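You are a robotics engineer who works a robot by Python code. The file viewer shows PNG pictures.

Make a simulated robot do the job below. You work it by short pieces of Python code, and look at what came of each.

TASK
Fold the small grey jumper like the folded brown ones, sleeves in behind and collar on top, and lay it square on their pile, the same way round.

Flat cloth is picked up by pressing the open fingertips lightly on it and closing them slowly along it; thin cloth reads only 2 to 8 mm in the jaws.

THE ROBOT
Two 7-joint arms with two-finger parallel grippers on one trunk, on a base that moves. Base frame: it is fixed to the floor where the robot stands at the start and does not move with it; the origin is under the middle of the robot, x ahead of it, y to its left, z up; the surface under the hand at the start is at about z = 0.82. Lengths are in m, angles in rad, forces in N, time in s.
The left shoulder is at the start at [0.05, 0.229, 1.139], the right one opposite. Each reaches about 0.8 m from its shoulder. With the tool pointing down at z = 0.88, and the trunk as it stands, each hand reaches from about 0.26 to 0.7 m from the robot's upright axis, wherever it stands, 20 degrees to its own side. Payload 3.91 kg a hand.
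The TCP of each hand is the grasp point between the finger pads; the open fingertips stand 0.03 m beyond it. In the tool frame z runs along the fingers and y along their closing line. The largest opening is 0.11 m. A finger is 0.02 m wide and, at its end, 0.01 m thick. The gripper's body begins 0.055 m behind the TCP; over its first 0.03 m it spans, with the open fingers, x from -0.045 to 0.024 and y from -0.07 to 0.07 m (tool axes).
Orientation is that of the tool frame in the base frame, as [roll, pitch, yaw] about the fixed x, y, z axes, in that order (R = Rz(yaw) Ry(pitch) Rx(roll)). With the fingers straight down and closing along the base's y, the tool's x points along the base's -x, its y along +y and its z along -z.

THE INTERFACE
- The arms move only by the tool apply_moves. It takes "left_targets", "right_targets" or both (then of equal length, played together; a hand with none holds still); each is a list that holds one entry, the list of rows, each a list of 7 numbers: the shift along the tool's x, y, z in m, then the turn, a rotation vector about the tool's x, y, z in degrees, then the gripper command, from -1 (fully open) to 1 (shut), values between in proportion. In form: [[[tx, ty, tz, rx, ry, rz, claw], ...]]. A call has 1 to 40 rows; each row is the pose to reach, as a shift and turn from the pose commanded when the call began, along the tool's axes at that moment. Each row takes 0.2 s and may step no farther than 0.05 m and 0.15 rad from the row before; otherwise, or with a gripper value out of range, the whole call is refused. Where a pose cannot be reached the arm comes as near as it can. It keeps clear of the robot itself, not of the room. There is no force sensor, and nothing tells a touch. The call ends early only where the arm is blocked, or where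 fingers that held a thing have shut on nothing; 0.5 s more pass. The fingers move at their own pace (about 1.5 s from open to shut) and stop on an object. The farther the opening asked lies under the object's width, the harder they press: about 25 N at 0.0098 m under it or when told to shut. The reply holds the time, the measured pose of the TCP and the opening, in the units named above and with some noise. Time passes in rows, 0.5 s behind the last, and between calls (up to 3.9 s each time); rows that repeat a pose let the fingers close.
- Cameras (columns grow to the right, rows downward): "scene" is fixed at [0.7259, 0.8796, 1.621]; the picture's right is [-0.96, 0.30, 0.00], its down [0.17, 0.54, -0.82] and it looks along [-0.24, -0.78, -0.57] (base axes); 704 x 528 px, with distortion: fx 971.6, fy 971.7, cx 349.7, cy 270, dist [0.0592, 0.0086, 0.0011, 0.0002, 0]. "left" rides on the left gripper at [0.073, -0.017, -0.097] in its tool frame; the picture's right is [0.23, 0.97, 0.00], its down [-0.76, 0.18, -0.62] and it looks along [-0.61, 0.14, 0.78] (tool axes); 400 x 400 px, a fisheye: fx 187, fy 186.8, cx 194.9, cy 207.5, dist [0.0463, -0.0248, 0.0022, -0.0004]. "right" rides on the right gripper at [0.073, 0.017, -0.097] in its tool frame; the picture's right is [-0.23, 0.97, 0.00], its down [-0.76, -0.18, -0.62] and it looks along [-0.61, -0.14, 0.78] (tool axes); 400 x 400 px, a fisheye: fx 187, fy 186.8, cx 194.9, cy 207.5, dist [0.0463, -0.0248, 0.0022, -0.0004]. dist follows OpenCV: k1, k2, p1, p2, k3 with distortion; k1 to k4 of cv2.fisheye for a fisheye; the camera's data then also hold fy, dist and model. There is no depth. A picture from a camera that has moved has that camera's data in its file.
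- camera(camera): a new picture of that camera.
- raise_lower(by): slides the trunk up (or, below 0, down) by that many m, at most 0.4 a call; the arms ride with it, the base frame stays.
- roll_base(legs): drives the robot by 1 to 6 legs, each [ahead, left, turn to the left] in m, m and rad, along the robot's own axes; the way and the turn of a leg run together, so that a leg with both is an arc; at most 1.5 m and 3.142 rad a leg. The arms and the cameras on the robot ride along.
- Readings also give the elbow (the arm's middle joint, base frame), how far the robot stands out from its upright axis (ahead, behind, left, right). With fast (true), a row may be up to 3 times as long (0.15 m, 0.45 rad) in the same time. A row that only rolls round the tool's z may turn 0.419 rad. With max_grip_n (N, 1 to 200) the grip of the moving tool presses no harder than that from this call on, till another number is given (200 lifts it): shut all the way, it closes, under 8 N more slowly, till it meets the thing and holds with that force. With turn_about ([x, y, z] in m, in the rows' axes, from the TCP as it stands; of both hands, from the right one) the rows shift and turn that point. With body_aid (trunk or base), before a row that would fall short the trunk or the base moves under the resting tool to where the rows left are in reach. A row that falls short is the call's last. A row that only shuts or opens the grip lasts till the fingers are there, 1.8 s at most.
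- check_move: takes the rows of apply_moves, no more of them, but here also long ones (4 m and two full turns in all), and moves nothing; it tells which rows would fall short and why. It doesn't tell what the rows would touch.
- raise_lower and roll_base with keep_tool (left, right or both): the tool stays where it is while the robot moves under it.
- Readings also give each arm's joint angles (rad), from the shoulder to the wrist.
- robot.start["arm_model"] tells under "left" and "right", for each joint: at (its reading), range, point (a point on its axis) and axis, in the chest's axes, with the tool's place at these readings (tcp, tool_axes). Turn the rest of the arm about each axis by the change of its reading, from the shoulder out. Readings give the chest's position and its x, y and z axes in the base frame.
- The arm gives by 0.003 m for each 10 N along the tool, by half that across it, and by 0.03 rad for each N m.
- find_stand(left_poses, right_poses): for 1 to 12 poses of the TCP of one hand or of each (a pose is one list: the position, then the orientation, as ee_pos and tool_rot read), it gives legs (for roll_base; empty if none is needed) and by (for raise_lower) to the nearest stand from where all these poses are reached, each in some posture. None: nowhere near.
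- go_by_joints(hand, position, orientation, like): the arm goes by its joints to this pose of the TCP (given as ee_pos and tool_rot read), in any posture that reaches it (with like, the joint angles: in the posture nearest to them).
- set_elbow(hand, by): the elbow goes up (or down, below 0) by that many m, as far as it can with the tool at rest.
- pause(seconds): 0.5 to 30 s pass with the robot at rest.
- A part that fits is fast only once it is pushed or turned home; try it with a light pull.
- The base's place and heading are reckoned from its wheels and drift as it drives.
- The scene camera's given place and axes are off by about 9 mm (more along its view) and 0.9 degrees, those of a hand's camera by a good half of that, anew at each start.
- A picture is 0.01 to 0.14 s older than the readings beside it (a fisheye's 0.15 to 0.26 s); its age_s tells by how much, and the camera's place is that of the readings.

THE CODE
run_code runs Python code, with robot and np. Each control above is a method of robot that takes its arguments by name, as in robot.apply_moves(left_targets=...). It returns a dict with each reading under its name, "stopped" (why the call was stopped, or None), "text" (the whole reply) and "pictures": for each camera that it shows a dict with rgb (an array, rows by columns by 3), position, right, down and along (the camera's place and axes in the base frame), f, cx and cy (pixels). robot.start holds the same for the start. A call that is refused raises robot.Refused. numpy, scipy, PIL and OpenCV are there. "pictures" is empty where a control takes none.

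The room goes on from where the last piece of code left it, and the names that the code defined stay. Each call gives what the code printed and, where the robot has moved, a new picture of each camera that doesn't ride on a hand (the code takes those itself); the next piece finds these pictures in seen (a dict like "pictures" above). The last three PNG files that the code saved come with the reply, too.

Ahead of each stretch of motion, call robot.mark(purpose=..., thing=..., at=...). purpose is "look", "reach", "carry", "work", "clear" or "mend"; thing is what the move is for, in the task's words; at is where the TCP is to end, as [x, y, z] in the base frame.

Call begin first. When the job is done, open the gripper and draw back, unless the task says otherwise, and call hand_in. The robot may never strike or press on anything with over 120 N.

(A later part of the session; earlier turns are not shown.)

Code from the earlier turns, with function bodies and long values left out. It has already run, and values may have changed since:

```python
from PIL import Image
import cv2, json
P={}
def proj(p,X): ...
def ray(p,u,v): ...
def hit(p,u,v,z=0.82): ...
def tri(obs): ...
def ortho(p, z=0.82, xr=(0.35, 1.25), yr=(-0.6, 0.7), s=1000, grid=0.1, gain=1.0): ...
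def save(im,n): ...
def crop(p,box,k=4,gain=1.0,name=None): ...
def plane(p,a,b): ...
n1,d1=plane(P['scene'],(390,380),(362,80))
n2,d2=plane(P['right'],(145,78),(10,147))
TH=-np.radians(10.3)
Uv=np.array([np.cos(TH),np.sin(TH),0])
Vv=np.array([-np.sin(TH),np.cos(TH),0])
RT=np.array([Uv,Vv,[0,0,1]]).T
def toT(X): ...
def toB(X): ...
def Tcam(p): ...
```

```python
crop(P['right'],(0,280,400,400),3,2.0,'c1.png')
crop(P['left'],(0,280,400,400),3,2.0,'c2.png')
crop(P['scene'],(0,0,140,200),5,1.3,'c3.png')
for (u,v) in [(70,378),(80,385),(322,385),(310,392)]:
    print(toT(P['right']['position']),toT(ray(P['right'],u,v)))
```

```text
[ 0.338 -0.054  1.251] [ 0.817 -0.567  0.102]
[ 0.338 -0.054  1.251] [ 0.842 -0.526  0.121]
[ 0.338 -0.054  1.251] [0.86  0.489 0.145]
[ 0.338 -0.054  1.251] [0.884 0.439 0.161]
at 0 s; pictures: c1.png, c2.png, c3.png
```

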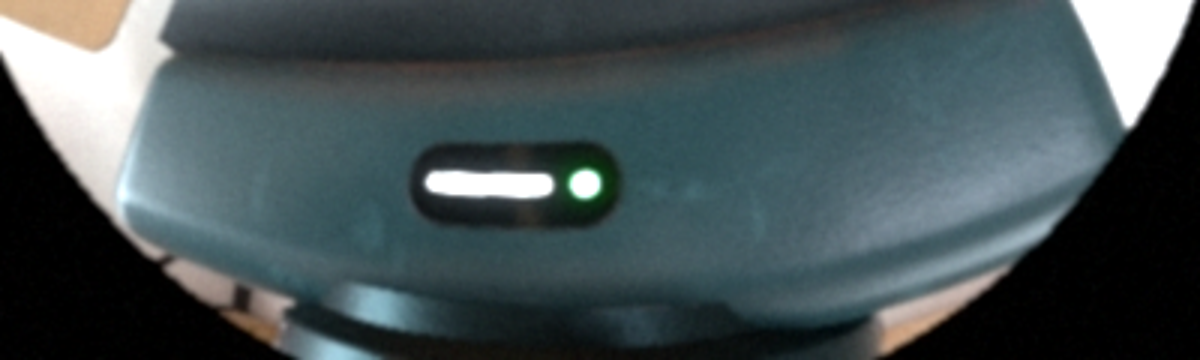

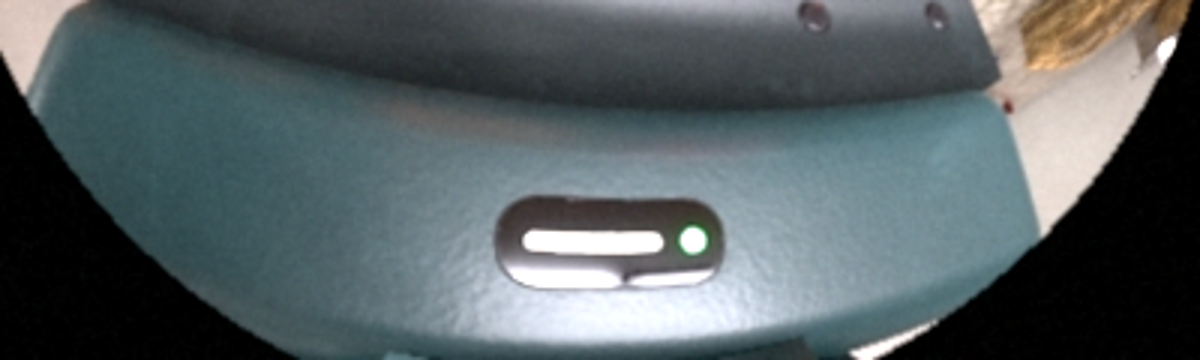

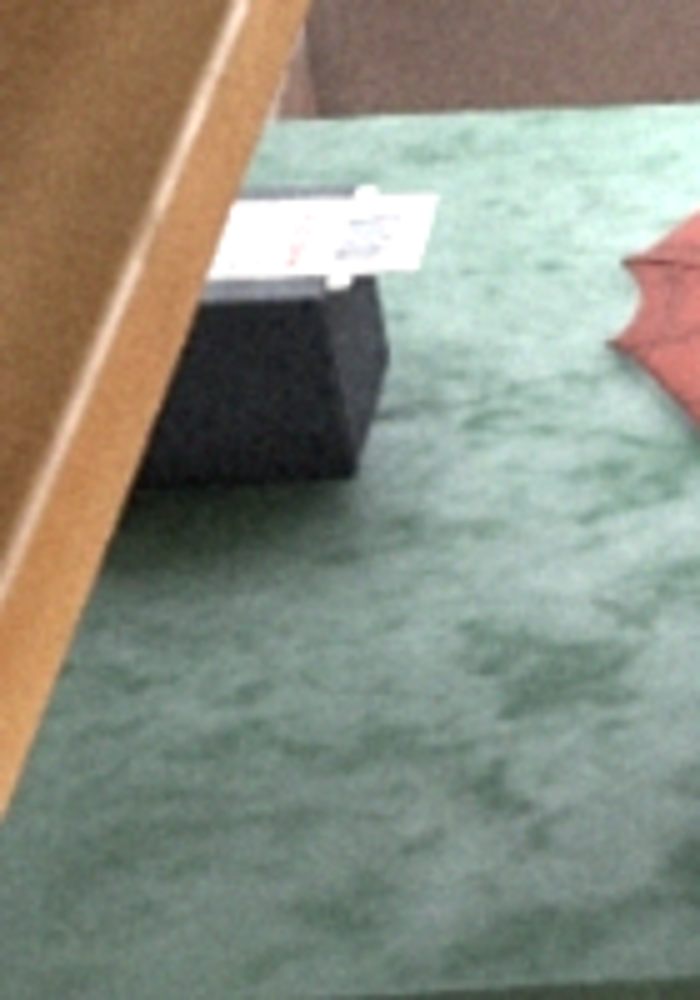

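```python
from scipy.spatial.transform import Rotation as Rot, Slerp
ST={}
def upd(r,sync=True):
    ST['r']=r
    for h in ('left','right'):
        p=toT(np.array(r[h+'_ee_pos'])); R=RT.T@Rot.from_euler('xyz',r[h+'_tool_rot']).as_matrix()
        ST[h+'_m']=(p,R)
        if sync is True or (sync and h in sync): ST[h]=(p,R)
def rep(r=None):
    r=r or ST['r']
    print('t',r['t'],'stopped',r['stopped'])
    for h in ('left','right'):
        p,R=ST[h+'_m']; pc,Rc=ST[h]
        print(h,'pos',p.round(4),'err mm',((p-pc)*1000).round(1),'rot err',np.degrees(Rot.from_matrix(R@Rc.T).as_rotvec()).round(1),'z-axis',R[:,2].round(2),'w',r[h+'_width'],'elbow',toT(r[h+'_elbow']).round(3),'q',r[h+'_joint angles'])
    b=r['robot x, y, heading']; print('base',toT([b[0],b[1],0])[:2],round(np.degrees(b[2]-TH),1),'chest z',r['chest position'][2],'out',r['stands out'])
ST['left_w']=0.11;ST['right_w']=0.11
upd(robot.start)
def leg_to(u,v,hd):
    b=ST['r']['robot x, y, heading']; g=toB([u,v,0]); th=TH+np.radians(hd)-b[2]
    d=np.array([g[0]-b[0],g[1]-b[1]]); c,s=np.cos(b[2]),np.sin(b[2]); d=np.array([c*d[0]+s*d[1],-s*d[0]+c*d[1]])
    if abs(th)>1e-4:
        V=np.array([[np.sin(th),-(1-np.cos(th))],[1-np.cos(th),np.sin(th)]])/th; d=np.linalg.solve(V,d)
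    return [float(d[0]),float(d[1]),float(th)]
def mark(purpose,thing,atT): robot.mark(purpose=purpose,thing=thing,at=[float(x) for x in toB(atT)])
def shot(c):
    return Tcam(robot.camera(camera=c)['pictures'][c])
mark('reach','right sleeve of the grey jumper',[0.54,-0.14,0.85])
leg=leg_to(0.13,0.18,0); print(leg)
r=robot.roll_base(legs=[leg]); upd(r); rep(); print(r['text'][:400])
L1=shot('left');R1=shot('right')
crop(R1,(0,0,400,400),2,1.2,'c1.png');crop(L1,(0,0,400,400),2,1.2,'c2.png')
save(ortho(R1,0.824,(0.35,1.1),(-0.3,0.7),1200,0.05,1.4),'o_right.png')
```

```text
[0.14697575770123217, 0.17028937853278706, -0.18176891295541595]
t 2.0 stopped None
left pos [0.53  0.481 1.052] err mm [0. 0. 0.] rot err [0. 0. 0.] z-axis [-0.01 -0.   -1.  ] w 0.11 elbow [0.294 0.657 1.3  ] q [-0.511, 2.206, 0.595, 1.99, 2.077, -1.354, 0.698]
right pos [0.536 0.058 1.154] err mm [0. 0. 0.] rot err [0. 0. 0.] z-axis [ 0.01  0.   -1.  ] w 0.11 elbow [ 0.372 -0.198  1.337] q [-0.721, 2.564, 1.168, 1.785, -0.883, 1.548, -2.091]
base [0.137 0.186] 0.1 chest z 1.1394 out [0.44, 0.3, 0.55, 0.45]
t: 2.0
left_ee_pos: [0.6077, 0.3786, 1.0524]
left_tool_rot: [-3.14, -0.009, 2.962]
left_width: 0.11
left_joint angles: [-0.511, 2.206, 0.595, 1.99, 2.077, -1.354, 0.698]
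left_elbow: [0.407, 0.5939, 1.3]
right_ee_pos: [0.5374, -0.0392, 1.154]
right_tool_rot: [3.14, 0.007, 2.969]
right_width: 0.11
right_joint angles: [-0.721, 2.564, 1.168, 1.785, -0.883, 1.548, -2.091]
right_elbow: [0.3307, -0.2609,
at 2 s; pictures: scene, c1.png, c2.png, o_right.png
```

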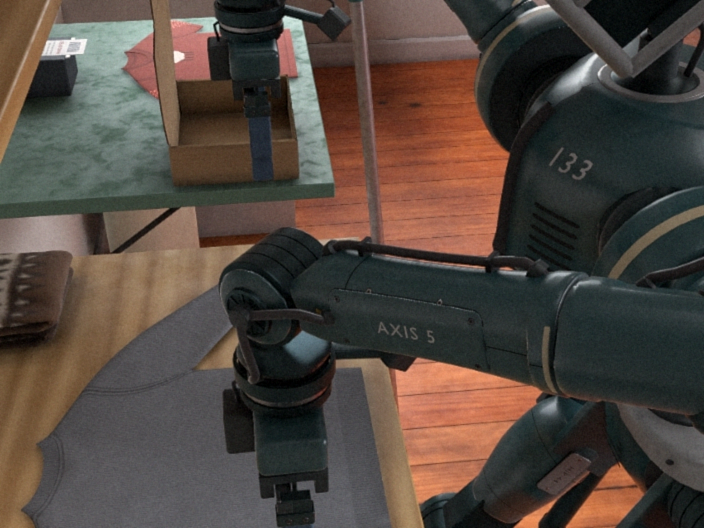

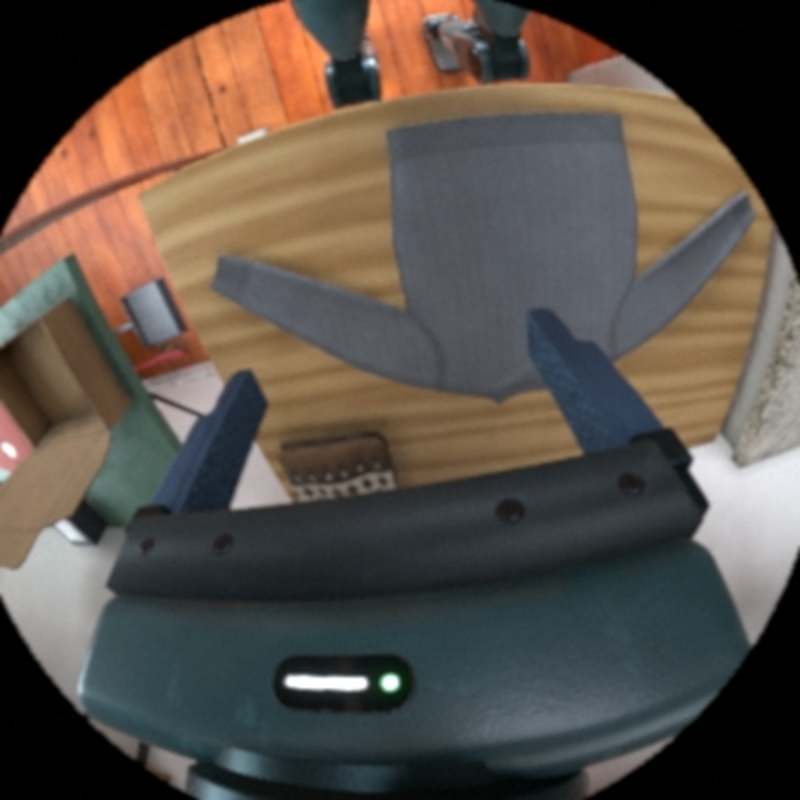

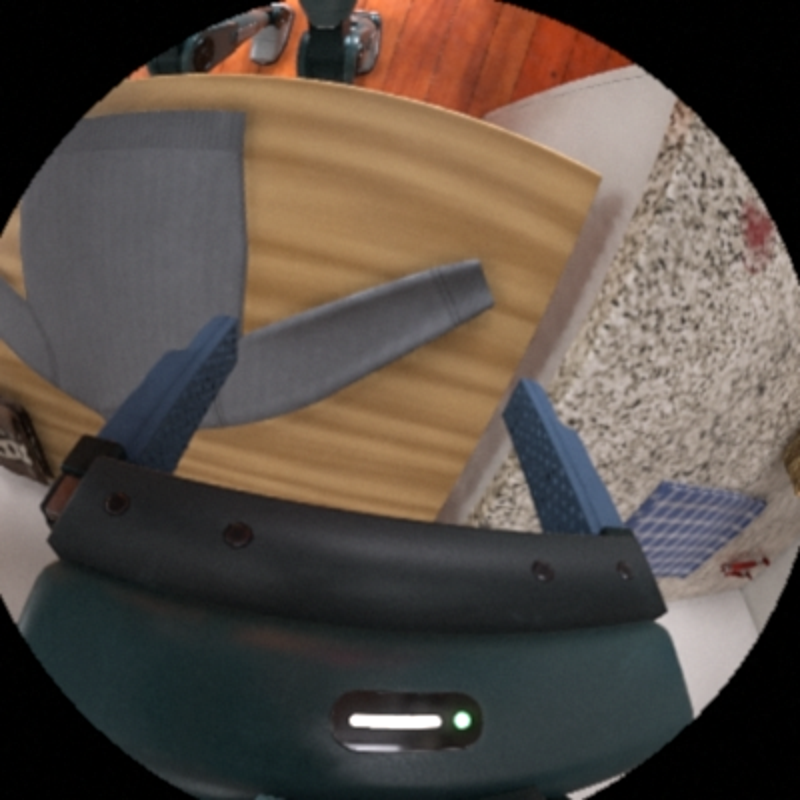

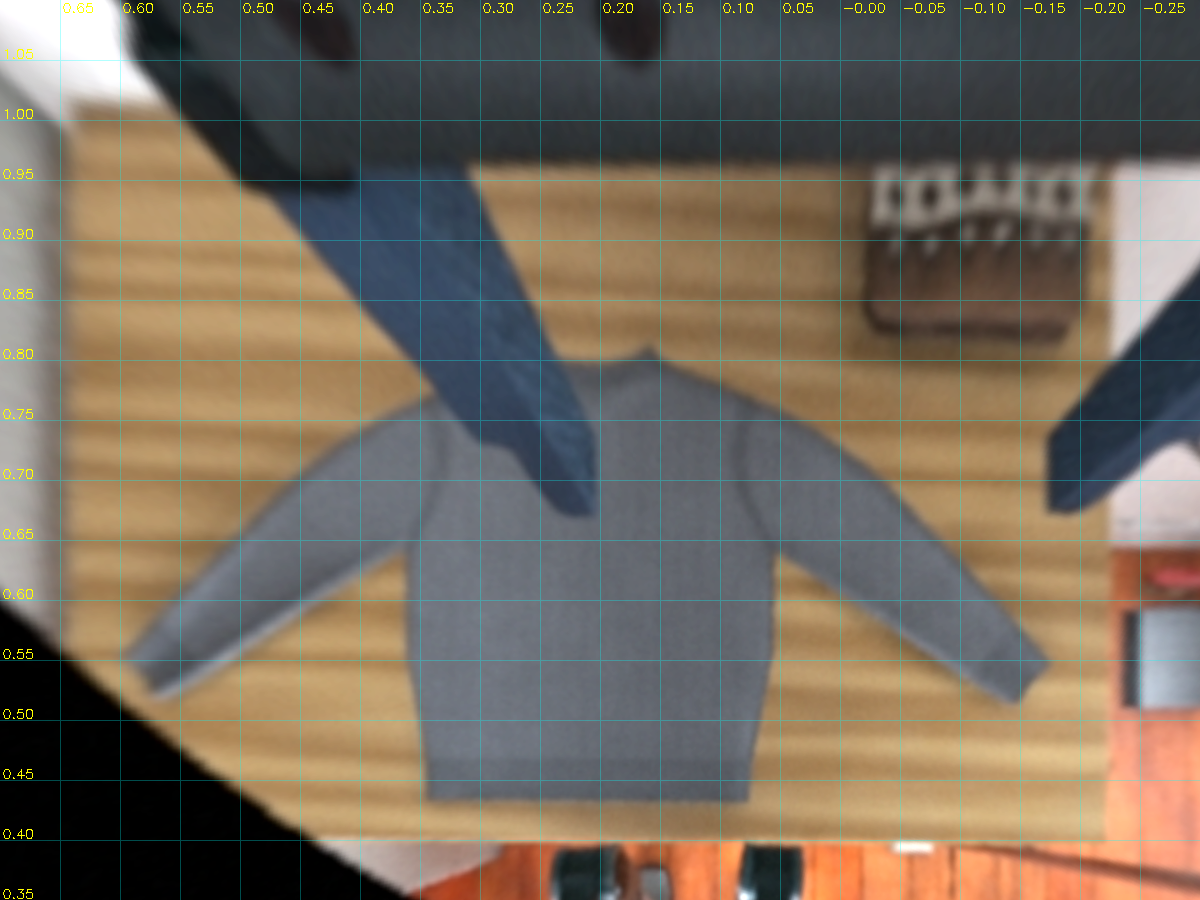

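```python
R0=np.diag([-1.,1,-1])
def ori(yaw=0,fwd=0,left=0):
    # yaw about vertical; then fingers leaned toward +u by fwd, toward +v by left (deg, table frame)
    lean=Rot.from_rotvec(np.radians([left,-fwd,0])).as_matrix()
    return lean@Rot.from_euler('z',yaw,degrees=True).as_matrix()@R0
CAM={}
for h,p in (('left',L1),('right',R1)):
    t,R=ST[h+'_m']; CAM[h]=dict(pos=R.T@(p['position']-t),axes={k:R.T@p[k] for k in('right','down','along')},p=p)
def vcam(h,t,R):
    q=dict(CAM[h]['p']); q['position']=np.array(t)+R@CAM[h]['pos']
    for k,a in CAM[h]['axes'].items(): q[k]=R@a
    return q
AM=robot.start['arm_model']
def fk(h,q):
    m=AM[h]; R=np.eye(3); t=np.zeros(3); pts=[];axs=[]
    for i in range(7):
        a=np.array(m['axis'][i]);a/=np.linalg.norm(a);p=np.array(m['point'][i])
        pts.append(R@p+t);axs.append(R@a)
        Ri=Rot.from_rotvec(a*(q[i]-m['at'][i])).as_matrix()
        t=R@(p-Ri@p)+t; R=R@Ri
    return R@np.array(m['tcp'])+t, R@np.array(m['tool_axes']).T, np.array(pts),np.array(axs)
def chest(b=None):
    if b is None:
        r=ST['r']; return toT(r['chest position']), RT.T@np.array(r['chest axes']).T
    return np.array([b[0],b[1],b[3] if len(b)>3 else 1.1394]),Rot.from_euler('z',b[2],degrees=True).as_matrix()
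for h in('left','right'):
    c,C=chest(); p,R,pts,_=fk(h,ST['r'][h+'_joint angles']); print(c+C@p,ST[h][0],c+C@pts[3],np.abs(C@R-ST[h][1]).max())
def cw(w): return float(np.clip(1-2*w/0.11,-1,1))
def rows_from(h,poses):
    p0,Rr=ST[h]; out=[]
    for p,R,w in poses:
        out.append([*map(float,Rr.T@(np.array(p)-p0)),*map(float,np.degrees(Rot.from_matrix(Rr.T@R).as_rotvec())),cw(w)])
    return out
def seg(a,b,n):
    s=Slerp([0,1],Rot.from_matrix([a[1],b[1]]))
    return [(np.array(a[0])*(1-f)+np.array(b[0])*f,s(f).as_matrix(),a[2]*(1-f)+b[2]*f) for f in np.arange(1,n+1)/n]
def nsteps(a,b,dp=0.04,dr=0.13):
    return max(1,int(np.ceil(max(np.linalg.norm(np.array(a[0])-b[0])/dp,Rot.from_matrix(a[1].T@b[1]).magnitude()/dr))))
def cur(h): return (ST[h][0].copy(),ST[h][1].copy(),ST[h+'_w'])
def path(h,wps,dp=0.04,dr=0.13):
    a=cur(h);out=[]
    for b in wps:
        out+=seg(a,b,nsteps(a,b,dp,dr));a=b
    return out
from scipy.interpolate import PchipInterpolator
from scipy.spatial.transform import RotationSpline
def curve(h,wps,dp=0.04,dr=0.13,n=None,start=None):
    # smooth path through the way points, even steps
    W=[start or cur(h)]+list(wps)
    d=np.array([0]+[max(np.linalg.norm(np.array(a[0])-b[0])/dp,Rot.from_matrix(a[1].T@b[1]).magnitude()/dr,1e-3) for a,b in zip(W,W[1:])]).cumsum()
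    fp=PchipInterpolator(d,np.array([w[0] for w in W])); fr=Slerp(d,Rot.from_matrix([w[1] for w in W])); 
    s=np.linspace(0,d[-1],600); Pp=fp(s); Rr=fr(s)
    c=np.r_[0,np.maximum(np.linalg.norm(np.diff(Pp,axis=0),axis=1)/dp,(Rr[:-1].inv()*Rr[1:]).magnitude()/dr).cumsum()+1e-9*np.arange(1,600)]
    n=n or int(np.ceil(c[-1])); ss=np.clip(np.interp(np.arange(1,n+1)/n*c[-1],c,s),0,d[-1])
    return [(fp(x),fr(x).as_matrix(),float(np.interp(x,d,[w[2] for w in W]))) for x in ss]
def play(left=None,right=None,check=False,show=True,**kw):
    a={}
    n=max(len(left or []),len(right or []))
    for h,ps in(('left',left),('right',right)):
        if ps: a[h+'_targets']=[rows_from(h,list(ps)+[ps[-1]]*(n-len(ps)))]
    if check:
        r=robot.check_move(**a); print(r['text']); return r
    r=robot.apply_moves(**a,**kw)
    for h,ps in(('left',left),('right',right)):
        if ps: ST[h]=(np.array(ps[-1][0],float),ps[-1][1]); ST[h+'_w']=ps[-1][2]
    upd(r,sync=False)
    extra=[l for l in r['text'].split('\n') if not any(l.startswith(k) for k in('t:','left_','right_','trunk','robot x','stands','chest'))]
    if extra: print(extra)
    if show: rep()
    return r
pile=np.array([[0.815,-0.025,0.865],[0.815,-0.19,0.865],[1.0,-0.19,0.865],[1.0,-0.025,0.865]])
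im=cv2.resize(R1['rgb'],(800,800))
for col,(t,R) in zip([(255,0,0),(0,255,0),(0,128,255),(255,255,0)],[([0.56,-0.06,1.08],ori(20,20)),([0.56,-0.1,1.05],ori(45,0)),([0.6,-0.06,1.06],ori(10,20)),([0.58,-0.08,1.03],ori(15,28))]):
    uv=proj(vcam('right',t,R),pile)*2; cv2.polylines(im,[uv.astype(np.int32)],True,col,2)
save(im,'c1.png')
```

```text
[0.53  0.481 1.052] [0.53  0.481 1.052] [0.295 0.658 1.299] 0.001958354198666529
[0.536 0.058 1.154] [0.536 0.058 1.154] [ 0.373 -0.196  1.337] 0.0014704115959578994
at 2 s; pictures: c1.png
```

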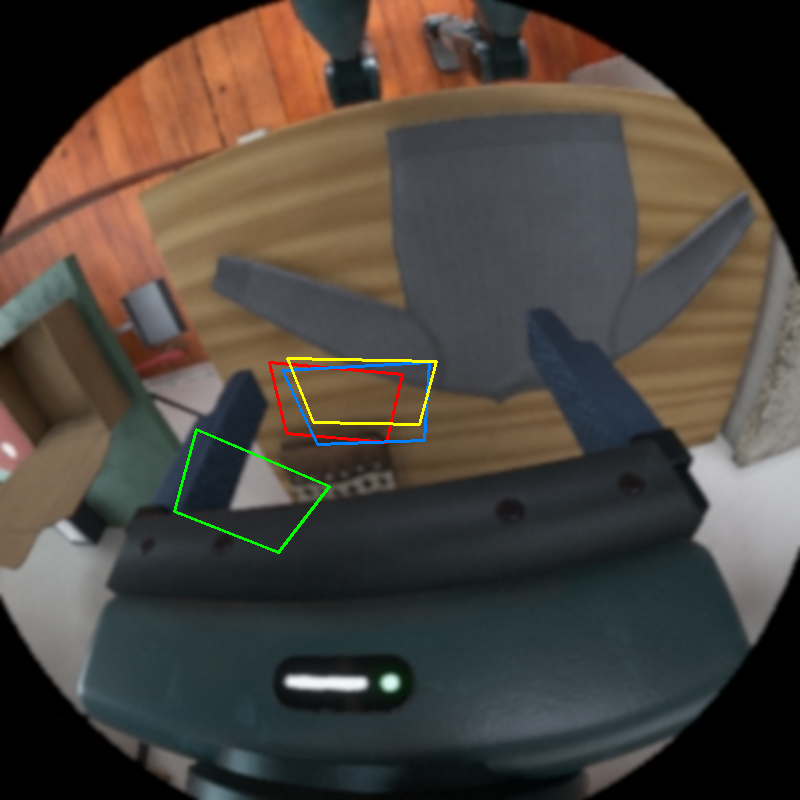

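```python
mark('reach','right sleeve of the grey jumper',[0.6,-0.06,1.06])
play(right=curve('right',[([0.6,-0.06,1.06],ori(12,18),0.11)]))
R2=shot('right')
crop(R2,(0,0,400,400),2,1.2,'c1.png')
crop(R2,(120,160,250,250),8,1.6,'c2.png')
save(ortho(R2,0.862,(0.7,1.1),(-0.3,0.1),2000,0.05,1.6),'o_right.png')
```

```text
["right joints allow a turn about the tool's z of: [5.585, -0.524]"]
t 3.4 stopped None
left pos [0.529 0.48  1.053] err mm [-1.4 -0.7  0.5] rot err [ 0.1 -0.1 -0. ] z-axis [-0.01  0.   -1.  ] w 0.11 elbow [0.293 0.657 1.3  ] q [-0.51, 2.206, 0.595, 1.99, 2.077, -1.354, 0.698]
right pos [ 0.598 -0.061  1.06 ] err mm [-1.7 -1.1  0. ] rot err [-0.1 -0.1 -0. ] z-axis [ 0.31 -0.   -0.95] w 0.11 elbow [ 0.339 -0.284  1.267] q [-0.812, 2.206, 0.979, 1.988, -1.421, 1.267, -2.395]
base [0.139 0.184] 0.2 chest z 1.1394 out [0.49, 0.3, 0.55, 0.54]
at 3 s; pictures: scene, c1.png, c2.png, o_right.png
```

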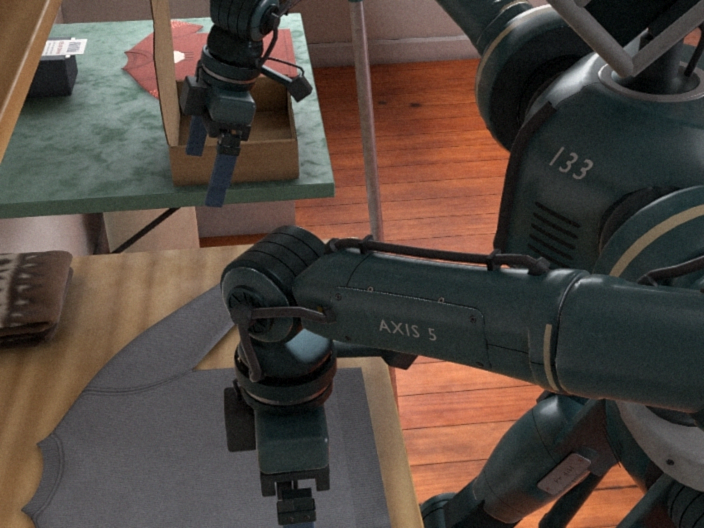

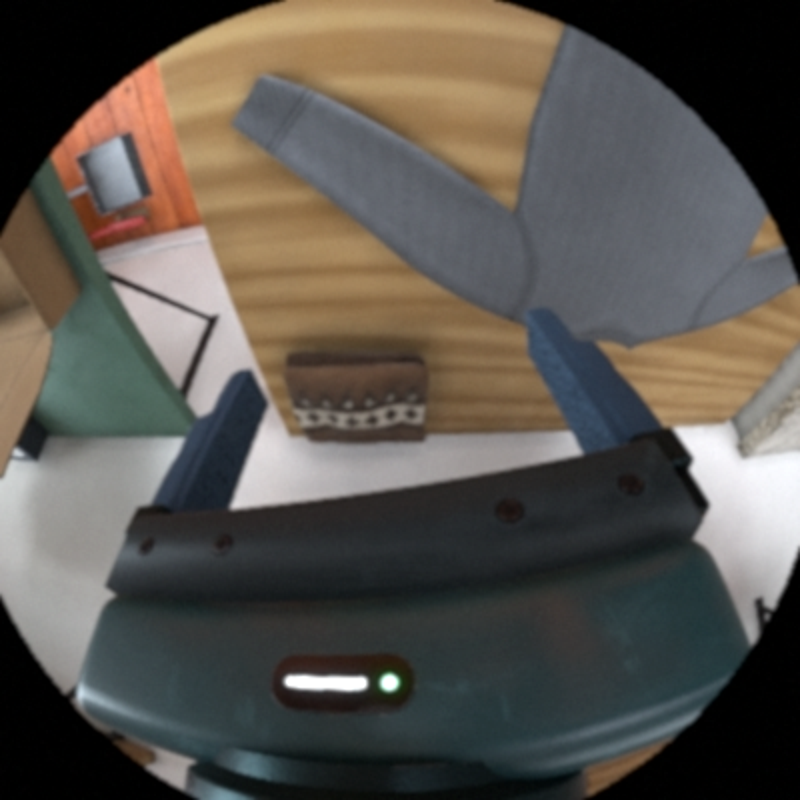

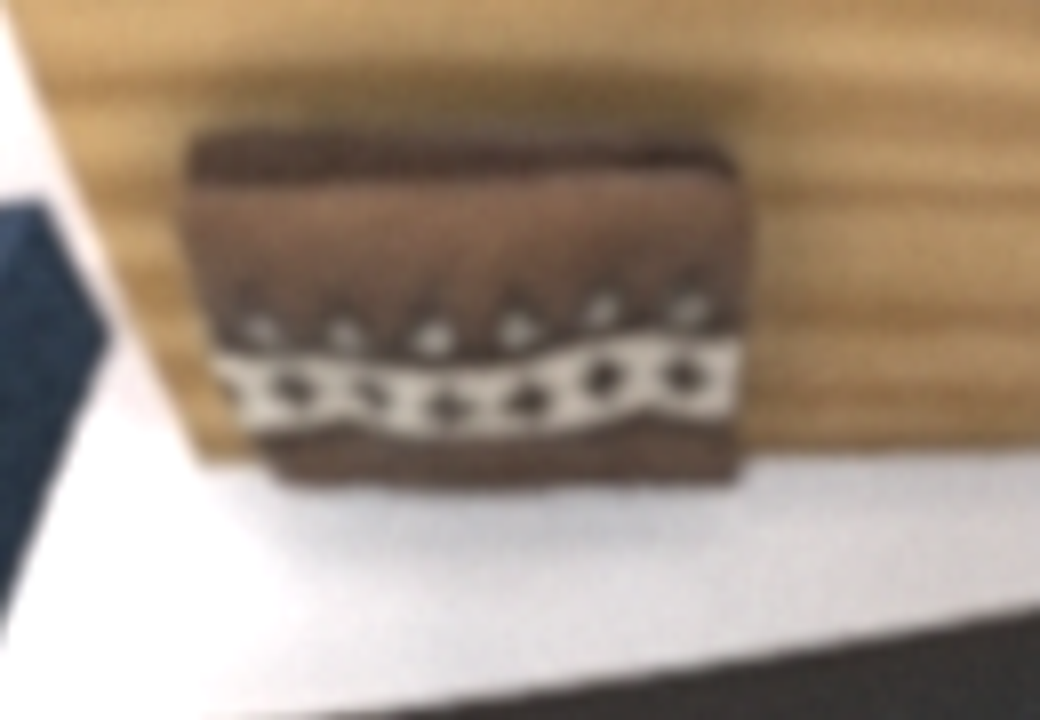

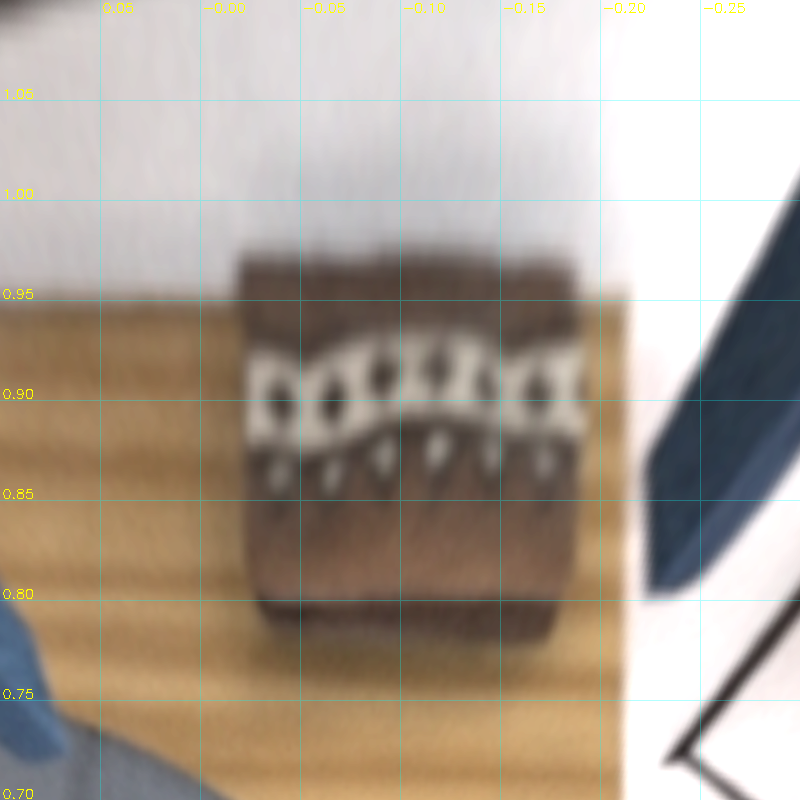

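```python
S0=Tcam(P['scene']);L0=Tcam(P['left']);R0c=Tcam(P['right'])
sd=[(118,597),(155,512),(155,405),(165,322),(205,248),(215,190)]
rd=[(688,308),(602,312),(517,330),(432,338),(345,333),(262,328)]
for a,b in zip(sd,rd):
    X,e=tri([(S0,a[0]/7-.5,230+a[1]/7-.5),(R2,120+b[0]/8-.5,160+b[1]/8-.5)]); print(X,np.round(e,4))
S2=Tcam(seen['scene'])
pl=[plane(S2,(386,330),(356,2)),plane(R0c,(145,77.5),(10,150.5)),plane(R1,(105,77),(5,120)),plane(L0,(80,55),(44,58.5))]
for z in (0,0.6,0.9,1.1,1.3):
    A=np.array([n[:2] for n,d in pl]);b=np.array([d-n[2]*z for n,d in pl]);x=np.linalg.lstsq(A,b,rcond=None)[0];print(z,x,A@x-b)
print('shelf rays',[(R2['position'],ray(R2,u,v)) for u,v in[(300,383),(335,367),(60,368),(75,378)]])
crop(R2,(0,320,400,400),3,2.0,'c1.png');crop(S2,(320,0,420,120),6,1.5,'c2.png')
save(ortho(R2,0.824,(0.4,0.9),(-0.3,0.3),1600,0.05,1.4),'o_right.png')
```

```text
[ 0.859 -0.041  0.864] [0. 0.]
[ 0.857 -0.066  0.865] [0.001 0.001]
[ 0.859 -0.092  0.87 ] [0. 0.]
[ 0.861 -0.117  0.871] [0. 0.]
[ 0.858 -0.143  0.871] [0. 0.]
[ 0.86  -0.17   0.867] [0. 0.]
0 [ 0.287 -0.32 ] [-0.006  0.008  0.006 -0.007]
0.6 [ 0.336 -0.349] [-0.002  0.007  0.002 -0.008]
0.9 [ 0.36  -0.364] [ 0.001  0.007  0.    -0.008]
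1.1 [ 0.376 -0.373] [ 0.002  0.007 -0.001 -0.008]
1.3 [ 0.393 -0.383] [ 0.004  0.007 -0.002 -0.008]
shelf rays [(array([ 0.496, -0.06 ,  1.129]), array([0.824, 0.432, 0.367])), (array([ 0.496, -0.06 ,  1.129]), array([0.753, 0.574, 0.321])), (array([ 0.496, -0.06 ,  1.129]), array([ 0.744, -0.589,  0.315])), (array([ 0.496, -0.06 ,  1.129]), array([ 0.774, -0.528,  0.349]))]
at 3 s; pictures: c1.png, c2.png, o_right.png
```

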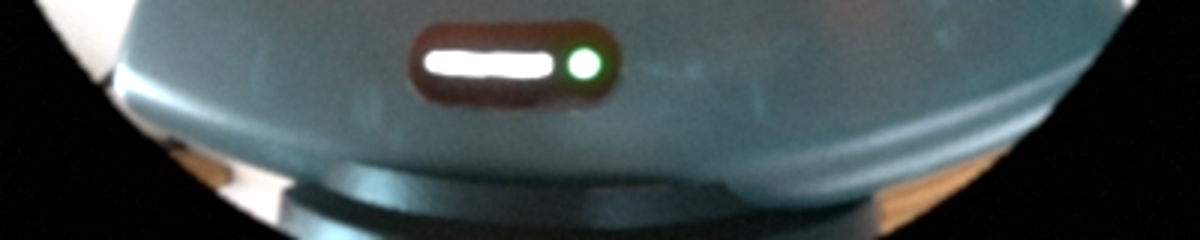

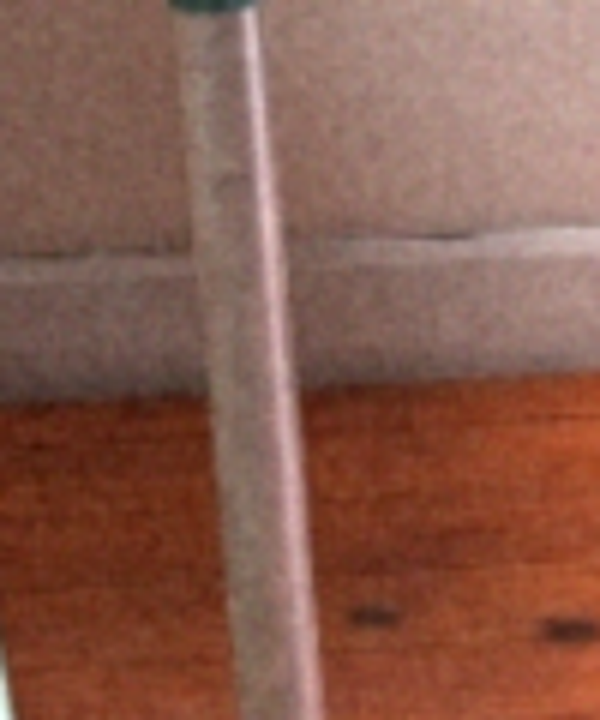

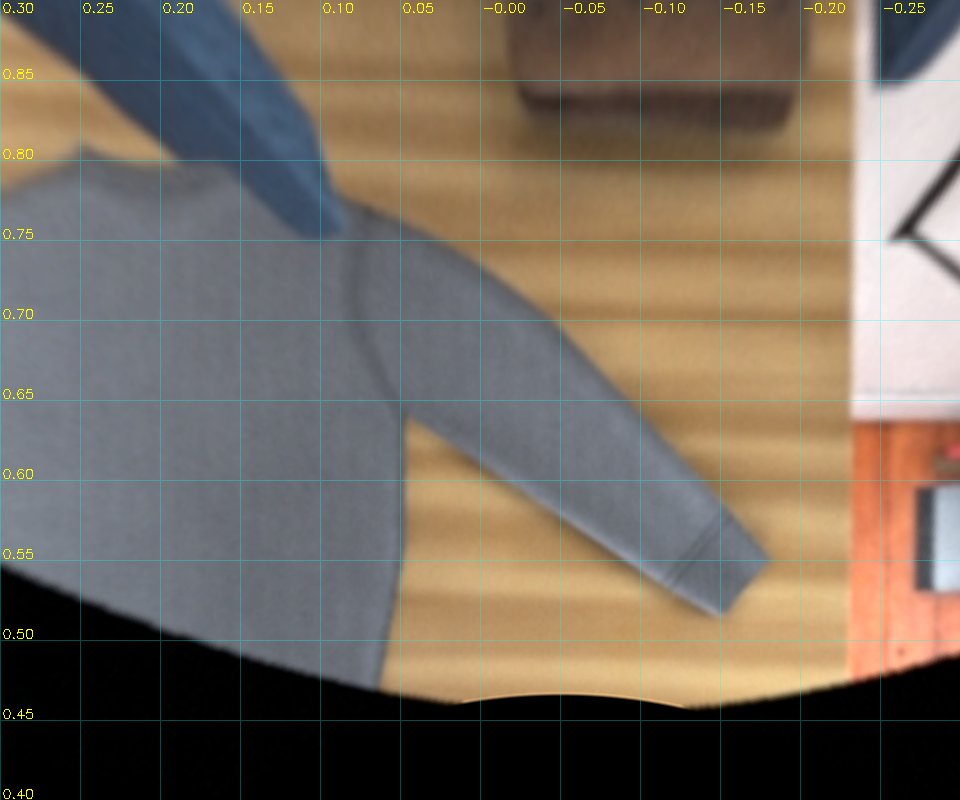

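```python
def ikstep(h,q,pT,RT_,b=None,it=40,W=None):
    c,C=chest(b); pt=C.T@(np.array(pT)-c); Rt=C.T@RT_; q=np.array(q,float); lim=np.array(AM[h]['range'])
    for i in range(it):
        p,R,pts,axs=fk(h,q)
        e=np.r_[pt-p,0.3*Rot.from_matrix(Rt@R.T).as_rotvec()]
        if np.linalg.norm(e)<2e-4: break
        J=np.r_[np.cross(axs,p-pts).T,0.3*axs.T]
        free=np.ones(7,bool)
        for k in range(3):
            Jf=J*free; dq=Jf.T@np.linalg.solve(Jf@Jf.T+1e-4*np.eye(6),e)
            bad=((q+dq<lim[:,0])&(dq<0)|(q+dq>lim[:,1])&(dq>0))&free
            if not bad.any(): break
            free&=~bad
        m=np.abs(dq).max()
        q=np.clip(q+dq*min(1,0.2/max(m,1e-9)),lim[:,0],lim[:,1])
    p,R,pts,axs=fk(h,q)
    return q,np.linalg.norm(pt-p),np.degrees(Rot.from_matrix(Rt@R.T).magnitude()),pts@C.T+c
def mopd(p): return np.hypot(p[0]-(0.287+0.081*p[2]),p[1]-(-0.32-0.048*p[2]))
def sim(h,poses,q=None,b=None,every=3):
    q=ST['r'][h+'_joint angles'] if q is None else q
    for i,(p,R,w) in enumerate(poses):
        q,ep,er,pts=ikstep(h,q,p,R,b)
        if every and (i%every==0 or i==len(poses)-1): print(i,np.round(p,3),'e',round(ep,3),round(er,1),'elb',pts[3],'mop',round(mopd(pts[3]),3),'wr',pts[5],q.round(2))
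    return q
sim('right',seg(([0.536,0.058,1.154],ori(),0.11),([0.6,-0.06,1.06],ori(12,18),0.11),5),q=robot.start['right_joint angles'],every=5)
for yaw,lean in((35,0),(35,-12),(-38,0)):
    print(yaw,lean)
    ps=curve('right',[([0.553,-0.135,0.92],ori(yaw,0,lean),0.07),([0.553,-0.135,0.85],ori(yaw,0,lean),0.07)])
    sim('right',ps)
r=play(right=ps,check=True); print(r.keys())
```

```text
0 [0.549 0.034 1.135] e 0.0 0.0 elb [ 0.369 -0.214  1.326] mop 0.171 wr [0.537 0.035 1.325] [-0.74  2.5   1.13  1.83 -0.98  1.5  -2.15]
4 [ 0.6  -0.06  1.06] e 0.0 0.0 elb [ 0.341 -0.282  1.268] mop 0.11 wr [ 0.541 -0.06   1.241] [-0.82  2.21  0.98  1.98 -1.42  1.26 -2.4 ]
35 0
0 [ 0.586 -0.082  1.037] e 0.0 0.0 elb [ 0.329 -0.298  1.251] mop 0.102 wr [ 0.538 -0.084  1.221] [-0.83  2.13  0.95  2.01 -1.42  1.27 -2.52]
3 [ 0.556 -0.131  0.952] e 0.0 0.0 elb [ 0.317 -0.317  1.213] mop 0.092 wr [ 0.543 -0.133  1.142] [-0.96  2.02  0.84  1.99 -1.44  1.26 -2.9 ]
6 [ 0.553 -0.135  0.85 ] e 0.0 0.0 elb [ 0.357 -0.298  1.2  ] mop 0.084 wr [ 0.553 -0.135  1.04 ] [-1.14  2.14  0.68  1.89 -1.5   1.   -2.98]
35 -12
0 [ 0.586 -0.083  1.037] e 0.0 0.0 elb [ 0.333 -0.294  1.256] mop 0.103 wr [ 0.539 -0.077  1.221] [-0.83  2.16  0.94  2.   -1.43  1.3  -2.51]
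3 [ 0.556 -0.131  0.953] e 0.0 0.0 elb [ 0.338 -0.301  1.23 ] mop 0.092 wr [ 0.544 -0.102  1.14 ] [-0.95  2.12  0.81  2.01 -1.52  1.33 -2.79]
6 [ 0.553 -0.135  0.85 ] e 0.0 0.0 elb [ 0.388 -0.268  1.218] mop 0.11 wr [ 0.553 -0.095  1.036] [-1.12  2.3   0.61  1.92 -1.61  1.08 -2.78]
-38 0
0 [ 0.589 -0.078  1.054] e 0.0 0.0 elb [ 0.331 -0.291  1.262] mop 0.106 wr [ 0.538 -0.075  1.237] [-0.8   2.17  0.95  1.99 -1.41  1.3  -2.31]
3 [ 0.563 -0.118  1.004] e 0.0 0.0 elb [ 0.316 -0.31   1.237] mop 0.1 wr [ 0.537 -0.112  1.192] [-0.83  2.06  0.86  2.01 -1.42  1.33 -2.04]
6 [ 0.553 -0.135  0.926] e 0.0 0.0 elb [ 0.329 -0.311  1.215] mop 0.088 wr [ 0.551 -0.134  1.116] [-0.99  2.06  0.77  1.95 -1.42  1.22 -1.76]
8 [ 0.553 -0.135  0.85 ] e 0.0 0.0 elb [ 0.362 -0.291  1.212] mop 0.09 wr [ 0.553 -0.135  1.04 ] [-1.09  2.18  0.59  1.89 -1.46  0.95 -1.71]
every row is in reach
dict_keys(['stopped', 'text', 'every row is in reach', 'pictures'])
at 3 s; pictures: scene
```

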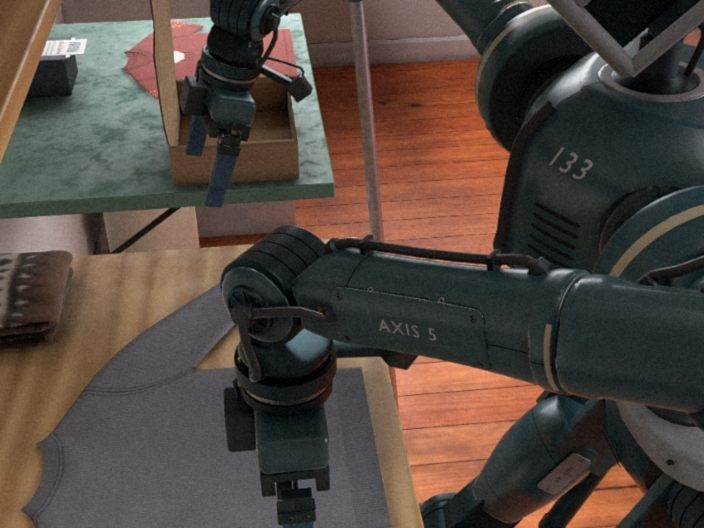

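```python
def swivel(h,q,pose,dz,b=None):
    q=np.array(q,float); c,C=chest(b); z0=(fk(h,q)[2][3])[2]; lim=np.array(AM[h]['range'])
    for i in range(300):
        p,R,pts,axs=fk(h,q)
        if (pts[3][2]-z0-dz)*np.sign(dz)>=0: break
        J=np.r_[np.cross(axs,p-pts).T,0.3*axs.T]; nv=np.linalg.svd(J)[2][-1]
        g=(fk(h,q+1e-3*nv)[2][3][2]-pts[3][2]); qn=q+0.02*nv*np.sign(g*dz)
        if (qn<lim[:,0]).any() or (qn>lim[:,1]).any(): break
        q=ikstep(h,qn,pose[0],pose[1],b)[0]
    print('swivel',fk(h,q)[2][3][2]-z0,q.round(2)); return q
q1=swivel('right',ST['r']['right_joint angles'],cur('right'),0.055)
for yaw,lean in((35,0),(40,-8),(25,0)):
    print(yaw,lean)
    G=[0.553,-0.135,0.85]
    ps=curve('right',[([0.56,-0.125,0.92],ori(yaw,0,lean),0.07),(G,ori(yaw,0,lean),0.07)])
    q2=sim('right',ps,q=q1,every=2)
ps=curve('right',[([0.553,-0.1,0.93],ori(25),0),([0.553,0.1,1.03],ori(0),0),([0.553,0.3,0.95],ori(-25),0),([0.553,0.36,0.89],ori(-35),0),([0.46,0.2,0.87],ori(-10),0)],start=(G,ori(25),0))
sim('right',ps,q=q2,every=2)
```

```text
swivel 0.055844692577373706 [-0.58  2.36  0.65  1.98 -1.25  1.05 -2.46]
35 0
0 [ 0.588 -0.08   1.03 ] e 0.0 0.0 elb [ 0.324 -0.269  1.305] mop 0.133 wr [ 0.542 -0.083  1.214] [-0.61  2.29  0.61  1.99 -1.26  1.06 -2.6 ]
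2 [ 0.568 -0.113  0.962] e 0.0 0.0 elb [ 0.333 -0.284  1.273] mop 0.112 wr [ 0.551 -0.115  1.152] [-0.74  2.22  0.55  1.97 -1.28  1.06 -2.88]
4 [ 0.556 -0.131  0.888] e 0.0 0.0 elb [ 0.347 -0.301  1.212] mop 0.086 wr [ 0.556 -0.131  1.078] [-1.06  2.13  0.71  1.92 -1.44  1.1  -3.  ]
5 [ 0.553 -0.135  0.85 ] e 0.0 0.0 elb [ 0.357 -0.298  1.199] mop 0.084 wr [ 0.553 -0.135  1.04 ] [-1.14  2.14  0.68  1.89 -1.5   1.01 -2.98]
40 -8
0 [ 0.59  -0.077  1.037] e 0.0 0.0 elb [ 0.327 -0.263  1.312] mop 0.138 wr [ 0.543 -0.074  1.222] [-0.6   2.32  0.62  1.99 -1.26  1.07 -2.59]
2 [ 0.573 -0.105  0.984] e 0.0 0.0 elb [ 0.338 -0.27   1.292] mop 0.124 wr [ 0.55  -0.093  1.172] [-0.7   2.29  0.56  1.98 -1.3   1.1  -2.82]
4 [ 0.56  -0.124  0.923] e 0.0 0.0 elb [ 0.365 -0.262  1.272] mop 0.121 wr [ 0.56  -0.099  1.111] [-0.85  2.33  0.52  1.94 -1.35  1.08 -3.  ]
6 [ 0.553 -0.135  0.85 ] e 0.0 0.0 elb [ 0.389 -0.258  1.241] mop 0.121 wr [ 0.553 -0.109  1.038] [-1.02  2.35  0.46  1.91 -1.49  0.92 -2.94]
25 0
0 [ 0.588 -0.08   1.03 ] e 0.0 0.0 elb [ 0.325 -0.268  1.306] mop 0.134 wr [ 0.542 -0.082  1.214] [-0.61  2.3   0.6   1.99 -1.26  1.05 -2.56]
2 [ 0.568 -0.113  0.962] e 0.0 0.0 elb [ 0.334 -0.282  1.276] mop 0.114 wr [ 0.551 -0.114  1.152] [-0.73  2.24  0.53  1.97 -1.28  1.05 -2.76]
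4 [ 0.556 -0.131  0.888] e 0.0 0.0 elb [ 0.358 -0.281  1.248] mop 0.104 wr [ 0.556 -0.131  1.078] [-0.92  2.24  0.49  1.92 -1.33  0.96 -2.85]
5 [ 0.553 -0.135  0.85 ] e 0.0 0.0 elb [ 0.371 -0.278  1.232] mop 0.103 wr [ 0.553 -0.135  1.04 ] [-1.01  2.26  0.47  1.89 -1.39  0.86 -2.83]
0 [ 0.553 -0.123  0.888] e 0.0 0.0 elb [ 0.361 -0.278  1.249] mop 0.106 wr [ 0.553 -0.123  1.078] [-0.92  2.26  0.49  1.94 -1.33  0.95 -2.82]
2 [ 0.553 -0.078  0.952] e 0.0 0.0 elb [ 0.359 -0.26   1.283] mop 0.126 wr [ 0.553 -0.078  1.142] [-0.8   2.34  0.58  1.98 -1.2   1.06 -2.69]
4 [ 0.553 -0.012  0.997] e 0.0 0.0 elb [ 0.376 -0.218  1.315] mop 0.166 wr [ 0.553 -0.012  1.187] [-0.76  2.5   0.7   1.97 -1.05  1.1  -2.44]
6 [0.553 0.062 1.025] e 0.0 0.0 elb [ 0.418 -0.199  1.28 ] mop 0.185 wr [0.553 0.062 1.215] [-0.99  2.56  1.11  1.9  -1.14  1.33 -2.07]
8 [0.553 0.14  1.025] e 0.051 5.9 elb [ 0.417 -0.198  1.281] mop 0.185 wr [0.527 0.076 1.224] [-0.99  2.56  1.18  1.97 -1.15  1.25 -1.8 ]
10 [0.553 0.215 0.998] e 0.124 6.6 elb [ 0.417 -0.198  1.282] mop 0.185 wr [0.515 0.081 1.228] [-0.99  2.56  1.21  2.   -1.14  1.25 -1.6 ]
12 [0.553 0.285 0.96 ] e 0.165 17.7 elb [ 0.418 -0.199  1.28 ] mop 0.184 wr [0.495 0.076 1.187] [-0.99  2.56  1.1   2.12 -1.23  0.92 -1.37]
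14 [0.553 0.346 0.909] e 0.229 21.2 elb [ 0.418 -0.199  1.279] mop 0.184 wr [0.501 0.069 1.171] [-0.99  2.56  1.04  2.11 -1.19  0.81 -1.29]
16 [0.536 0.339 0.878] e 0.233 20.7 elb [ 0.418 -0.2    1.278] mop 0.184 wr [0.49  0.064 1.154] [-0.99  2.56  0.99  2.16 -1.24  0.77 -1.35]
18 [0.494 0.272 0.871] e 0.18 15.8 elb [ 0.418 -0.2    1.277] mop 0.183 wr [0.461 0.063 1.138] [-0.99  2.56  0.95  2.27 -1.37  0.8  -1.37]
20 [0.46 0.2  0.87] e 0.126 11.3 elb [ 0.418 -0.201  1.276] mop 0.183 wr [0.445 0.056 1.121] [-0.99  2.56  0.89  2.33 -1.43  0.82 -1.41]
at 3 s; pictures: none, as the robot has not moved
```

```python
for tgt in ([0.553,0.1,1.0],[0.553,0.2,0.95],[0.553,0.36,0.9],[0.46,0.2,0.87]):
    print(tgt); play(right=[(tgt,ori(0),0.11)],check=True)
def allik(h,p,R,b=None,n=40,seed=0):
    rng=np.random.default_rng(seed); lim=np.array(AM[h]['range']); out=[]
    for i in range(n):
        q,ep,er,pts=ikstep(h,rng.uniform(lim[:,0],lim[:,1]),p,R,b,it=80)
        if ep<1e-3 and er<0.5: out.append((q,pts))
    return out
for tgt in ([0.553,-0.135,0.85],[0.553,0.2,0.95],[0.553,0.36,0.9],[0.46,0.2,0.87]):
    print(tgt)
    for q,pts in sorted(allik('right',tgt,ori(0)),key=lambda a:a[0][0]): print('  ',q.round(2),pts[3],round(mopd(pts[3]),2))
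```

```text
[0.553, 0.1, 1.0]
right hand would fall short: row 1 (row 1: joint 1, 2 at its end (1 is at the shoulder); short by 0.023 m and 0.052 rad; another posture of the arm reaches the last pose; with body_aid the robot looks for a place from which the rows are in reach)
[0.553, 0.2, 0.95]
right hand would fall short: row 1 (row 1: joint 1, 2 at its end (1 is at the shoulder); short by 0.135 m and 0.175 rad; another posture of the arm reaches the last pose; with body_aid the robot looks for a place from which the rows are in reach)
[0.553, 0.36, 0.9]
right hand would fall short: row 1 (row 1: joint 1, 2 at its end (1 is at the shoulder); short by 0.302 m and 0.244 rad; another posture of the arm reaches the last pose; with body_aid the robot looks for a place from which the rows are in reach)
[0.46, 0.2, 0.87]
right hand would fall short: row 1 (row 1: joint 1, 2 at its end (1 is at the shoulder); short by 0.16 m and 0.175 rad; another posture of the arm reaches the last pose; with body_aid the robot looks for a place from which the rows are in reach)
[0.553, -0.135, 0.85]
   [-0.93  2.42  0.27  1.89  1.93 -0.69  0.68] [ 0.388 -0.245  1.266] 0.14
   [ 0.46  0.85 -0.43  1.89  0.99 -1.88  0.55] [ 0.298 -0.272  0.959] 0.12
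   [ 0.82  1.09 -0.96  1.89  1.24 -1.59  0.69] [ 0.31  -0.312  1.041] 0.08
   [ 0.89  1.11 -1.05  1.89 -1.87  1.55 -2.44] [ 0.312 -0.315  1.051] 0.08
   [ 1.09  1.15 -1.31  1.89  1.33 -1.46  0.73] [ 0.319 -0.319  1.077] 0.08
   [ 1.1   1.15 -1.32  1.89 -1.81  1.46 -2.41] [ 0.319 -0.32   1.079] 0.08
   [ 1.6   1.14 -1.93  1.89  1.47 -1.25  0.77] [ 0.335 -0.318  1.137] 0.07
   [ 1.89  1.06 -2.31  1.89 -1.56  1.09 -2.37] [ 0.349 -0.307  1.178] 0.08
[0.553, 0.2, 0.95]
   [ 1.39  0.21 -1.37  1.67 -1.73  1.75 -1.72] [ 0.491 -0.09   1.089] 0.31
   [ 1.47  0.22 -1.46  1.66  1.49 -1.67  1.43] [ 0.493 -0.093  1.112] 0.3
   [ 1.49  0.23 -1.48  1.67 -1.64  1.65 -1.7 ] [ 0.493 -0.094  1.116] 0.3
[0.553, 0.36, 0.9]
   [ 1.33 -0.32 -1.43  1.05  1.27 -1.64  1.35] [0.468 0.072 1.074] 0.45
   [ 1.35 -0.32 -1.45  1.05 -1.85  1.63 -1.79] [0.469 0.072 1.079] 0.45
   [ 1.57 -0.32 -1.76  1.05  1.67 -1.41  1.37] [0.474 0.074 1.137] 0.46
   [ 1.79 -0.4  -2.07  1.05 -1.07  1.19 -1.84] [0.461 0.092 1.192] 0.48
[0.46, 0.2, 0.87]
   [ 1.14  0.24 -1.43  1.95 -1.96  1.75 -1.49] [ 0.466 -0.097  1.013] 0.29
   [ 1.17  0.24 -1.46  1.95  1.21 -1.73  1.66] [ 0.469 -0.098  1.021] 0.29
   [ 1.41  0.24 -1.68  1.95 -1.77  1.49 -1.41] [ 0.489 -0.098  1.088] 0.3
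   [ 2.05 -0.05 -2.27  1.95 -1.26  0.77 -1.45] [ 0.467 -0.014  1.271] 0.37
at 3 s; pictures: scene
```

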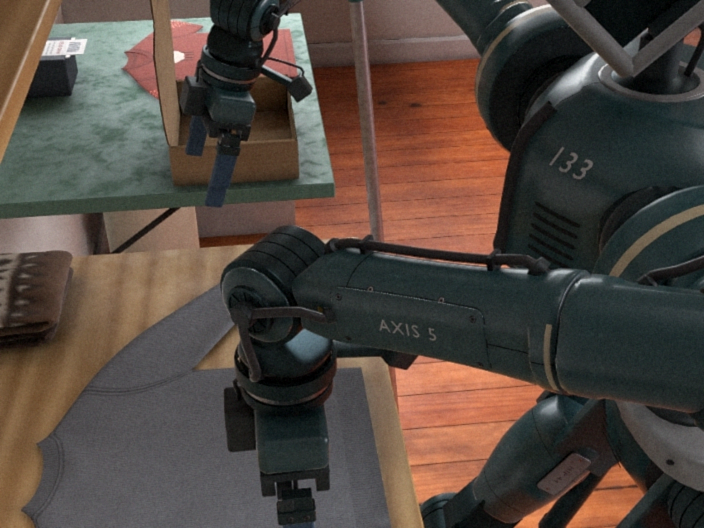

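```python
def armclear(h,q,b=None):
    c,C=chest(b); p,R,pts,_=fk(h,q); pts=pts@C.T+c; p=c+C@p; R=C@R
    S=[]
    for a,bb,r0,r1 in((pts[1],pts[3],0.065,0.07),(pts[3],pts[5],0.07,0.05),(pts[5],p,0.06,0.07)):
        for f in np.linspace(0,1,8): S.append((a*(1-f)+bb*f,r0*(1-f)+r1*f))
    S.append((p+R@np.array([0.08,0,-0.1]),0.03))
    mop=min(mopd(x)-r-0.012 for x,r in S)
    shelf=min([9]+[np.hypot(max(0.69-x[0],0),max(1.335-x[2],0))-r for x,r in S])
    low=min(x[2]-r for x,r in S[:16])
    return round(mop,3),round(shelf,3),round(low,3),p
q0=np.array(ST['r']['right_joint angles'])
for v0 in (0.185,0.24,0.28):
    b=(0.138,v0,0)
    for tgt,Rr in(([0.56,-0.11,0.94],ori(20,0,-15)),([0.58,-0.05,1.0],ori(20,0,-15))):
        print('v0',v0,tgt)
        sols=[s for s in allik('right',tgt,Rr,b,n=50) if s[0][1]<1.57 and s[0][5]>0]
        for q,pts in sorted(sols,key=lambda a:a[0][0]):
            cl=[armclear('right',q0+(q-q0)*f,b) for f in np.linspace(0,1,21)]
            print('  ',q.round(2),pts[3],'end',cl[-1][:3],'min mop',min(c[0] for c in cl),'shelf',min(c[1] for c in cl),'tcp z',round(min(c[3][2] for c in cl),3),round(max(c[3][2] for c in cl),3),'v',round(min(c[3][1] for c in cl),3))
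```

```text
v0 0.185 [0.56, -0.11, 0.94]
   [ 1.38  1.   -1.39  1.96 -1.82  1.84 -2.56] [ 0.37  -0.294  1.107] end (np.float64(-0.002), np.float64(0.188), np.float64(1.037)) min mop -0.01 shelf 0.118 tcp z 0.924 1.068 v -0.274
   [ 1.83  0.97 -1.94  1.96 -1.64  1.59 -2.52] [ 0.374 -0.29   1.181] end (np.float64(0.006), np.float64(0.188), np.float64(1.074)) min mop -0.011 shelf 0.118 tcp z 0.918 1.068 v -0.263
v0 0.185 [0.58, -0.05, 1.0]
   [ 2.09  0.72 -2.09  1.86 -1.38  1.54 -2.47] [ 0.405 -0.236  1.251] end (np.float64(0.063), np.float64(0.127), np.float64(1.074)) min mop -0.012 shelf 0.118 tcp z 0.952 1.071 v -0.246
v0 0.24 [0.56, -0.11, 0.94]
   [ 2.01  1.07 -2.17  1.93 -1.63  1.5  -2.67] [ 0.341 -0.253  1.199] end (np.float64(0.05), np.float64(0.188), np.float64(1.074)) min mop 0.04 shelf 0.118 tcp z 0.916 1.069 v -0.22
v0 0.24 [0.58, -0.05, 1.0]
   [ 1.97  0.91 -1.93  1.87 -1.52  1.67 -2.59] [ 0.379 -0.223  1.212] end (np.float64(0.073), np.float64(0.127), np.float64(1.074)) min mop 0.037 shelf 0.118 tcp z 0.955 1.074 v -0.209
v0 0.28 [0.56, -0.11, 0.94]
v0 0.28 [0.58, -0.05, 1.0]
   [ 2.06  0.99 -2.06  1.86 -1.52  1.62 -2.7 ] [ 0.356 -0.198  1.219] end (np.float64(0.101), np.float64(0.127), np.float64(1.074)) min mop 0.074 shelf 0.117 tcp z 0.954 1.076 v -0.177
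at 3 s; pictures: none, as the robot has not moved
```

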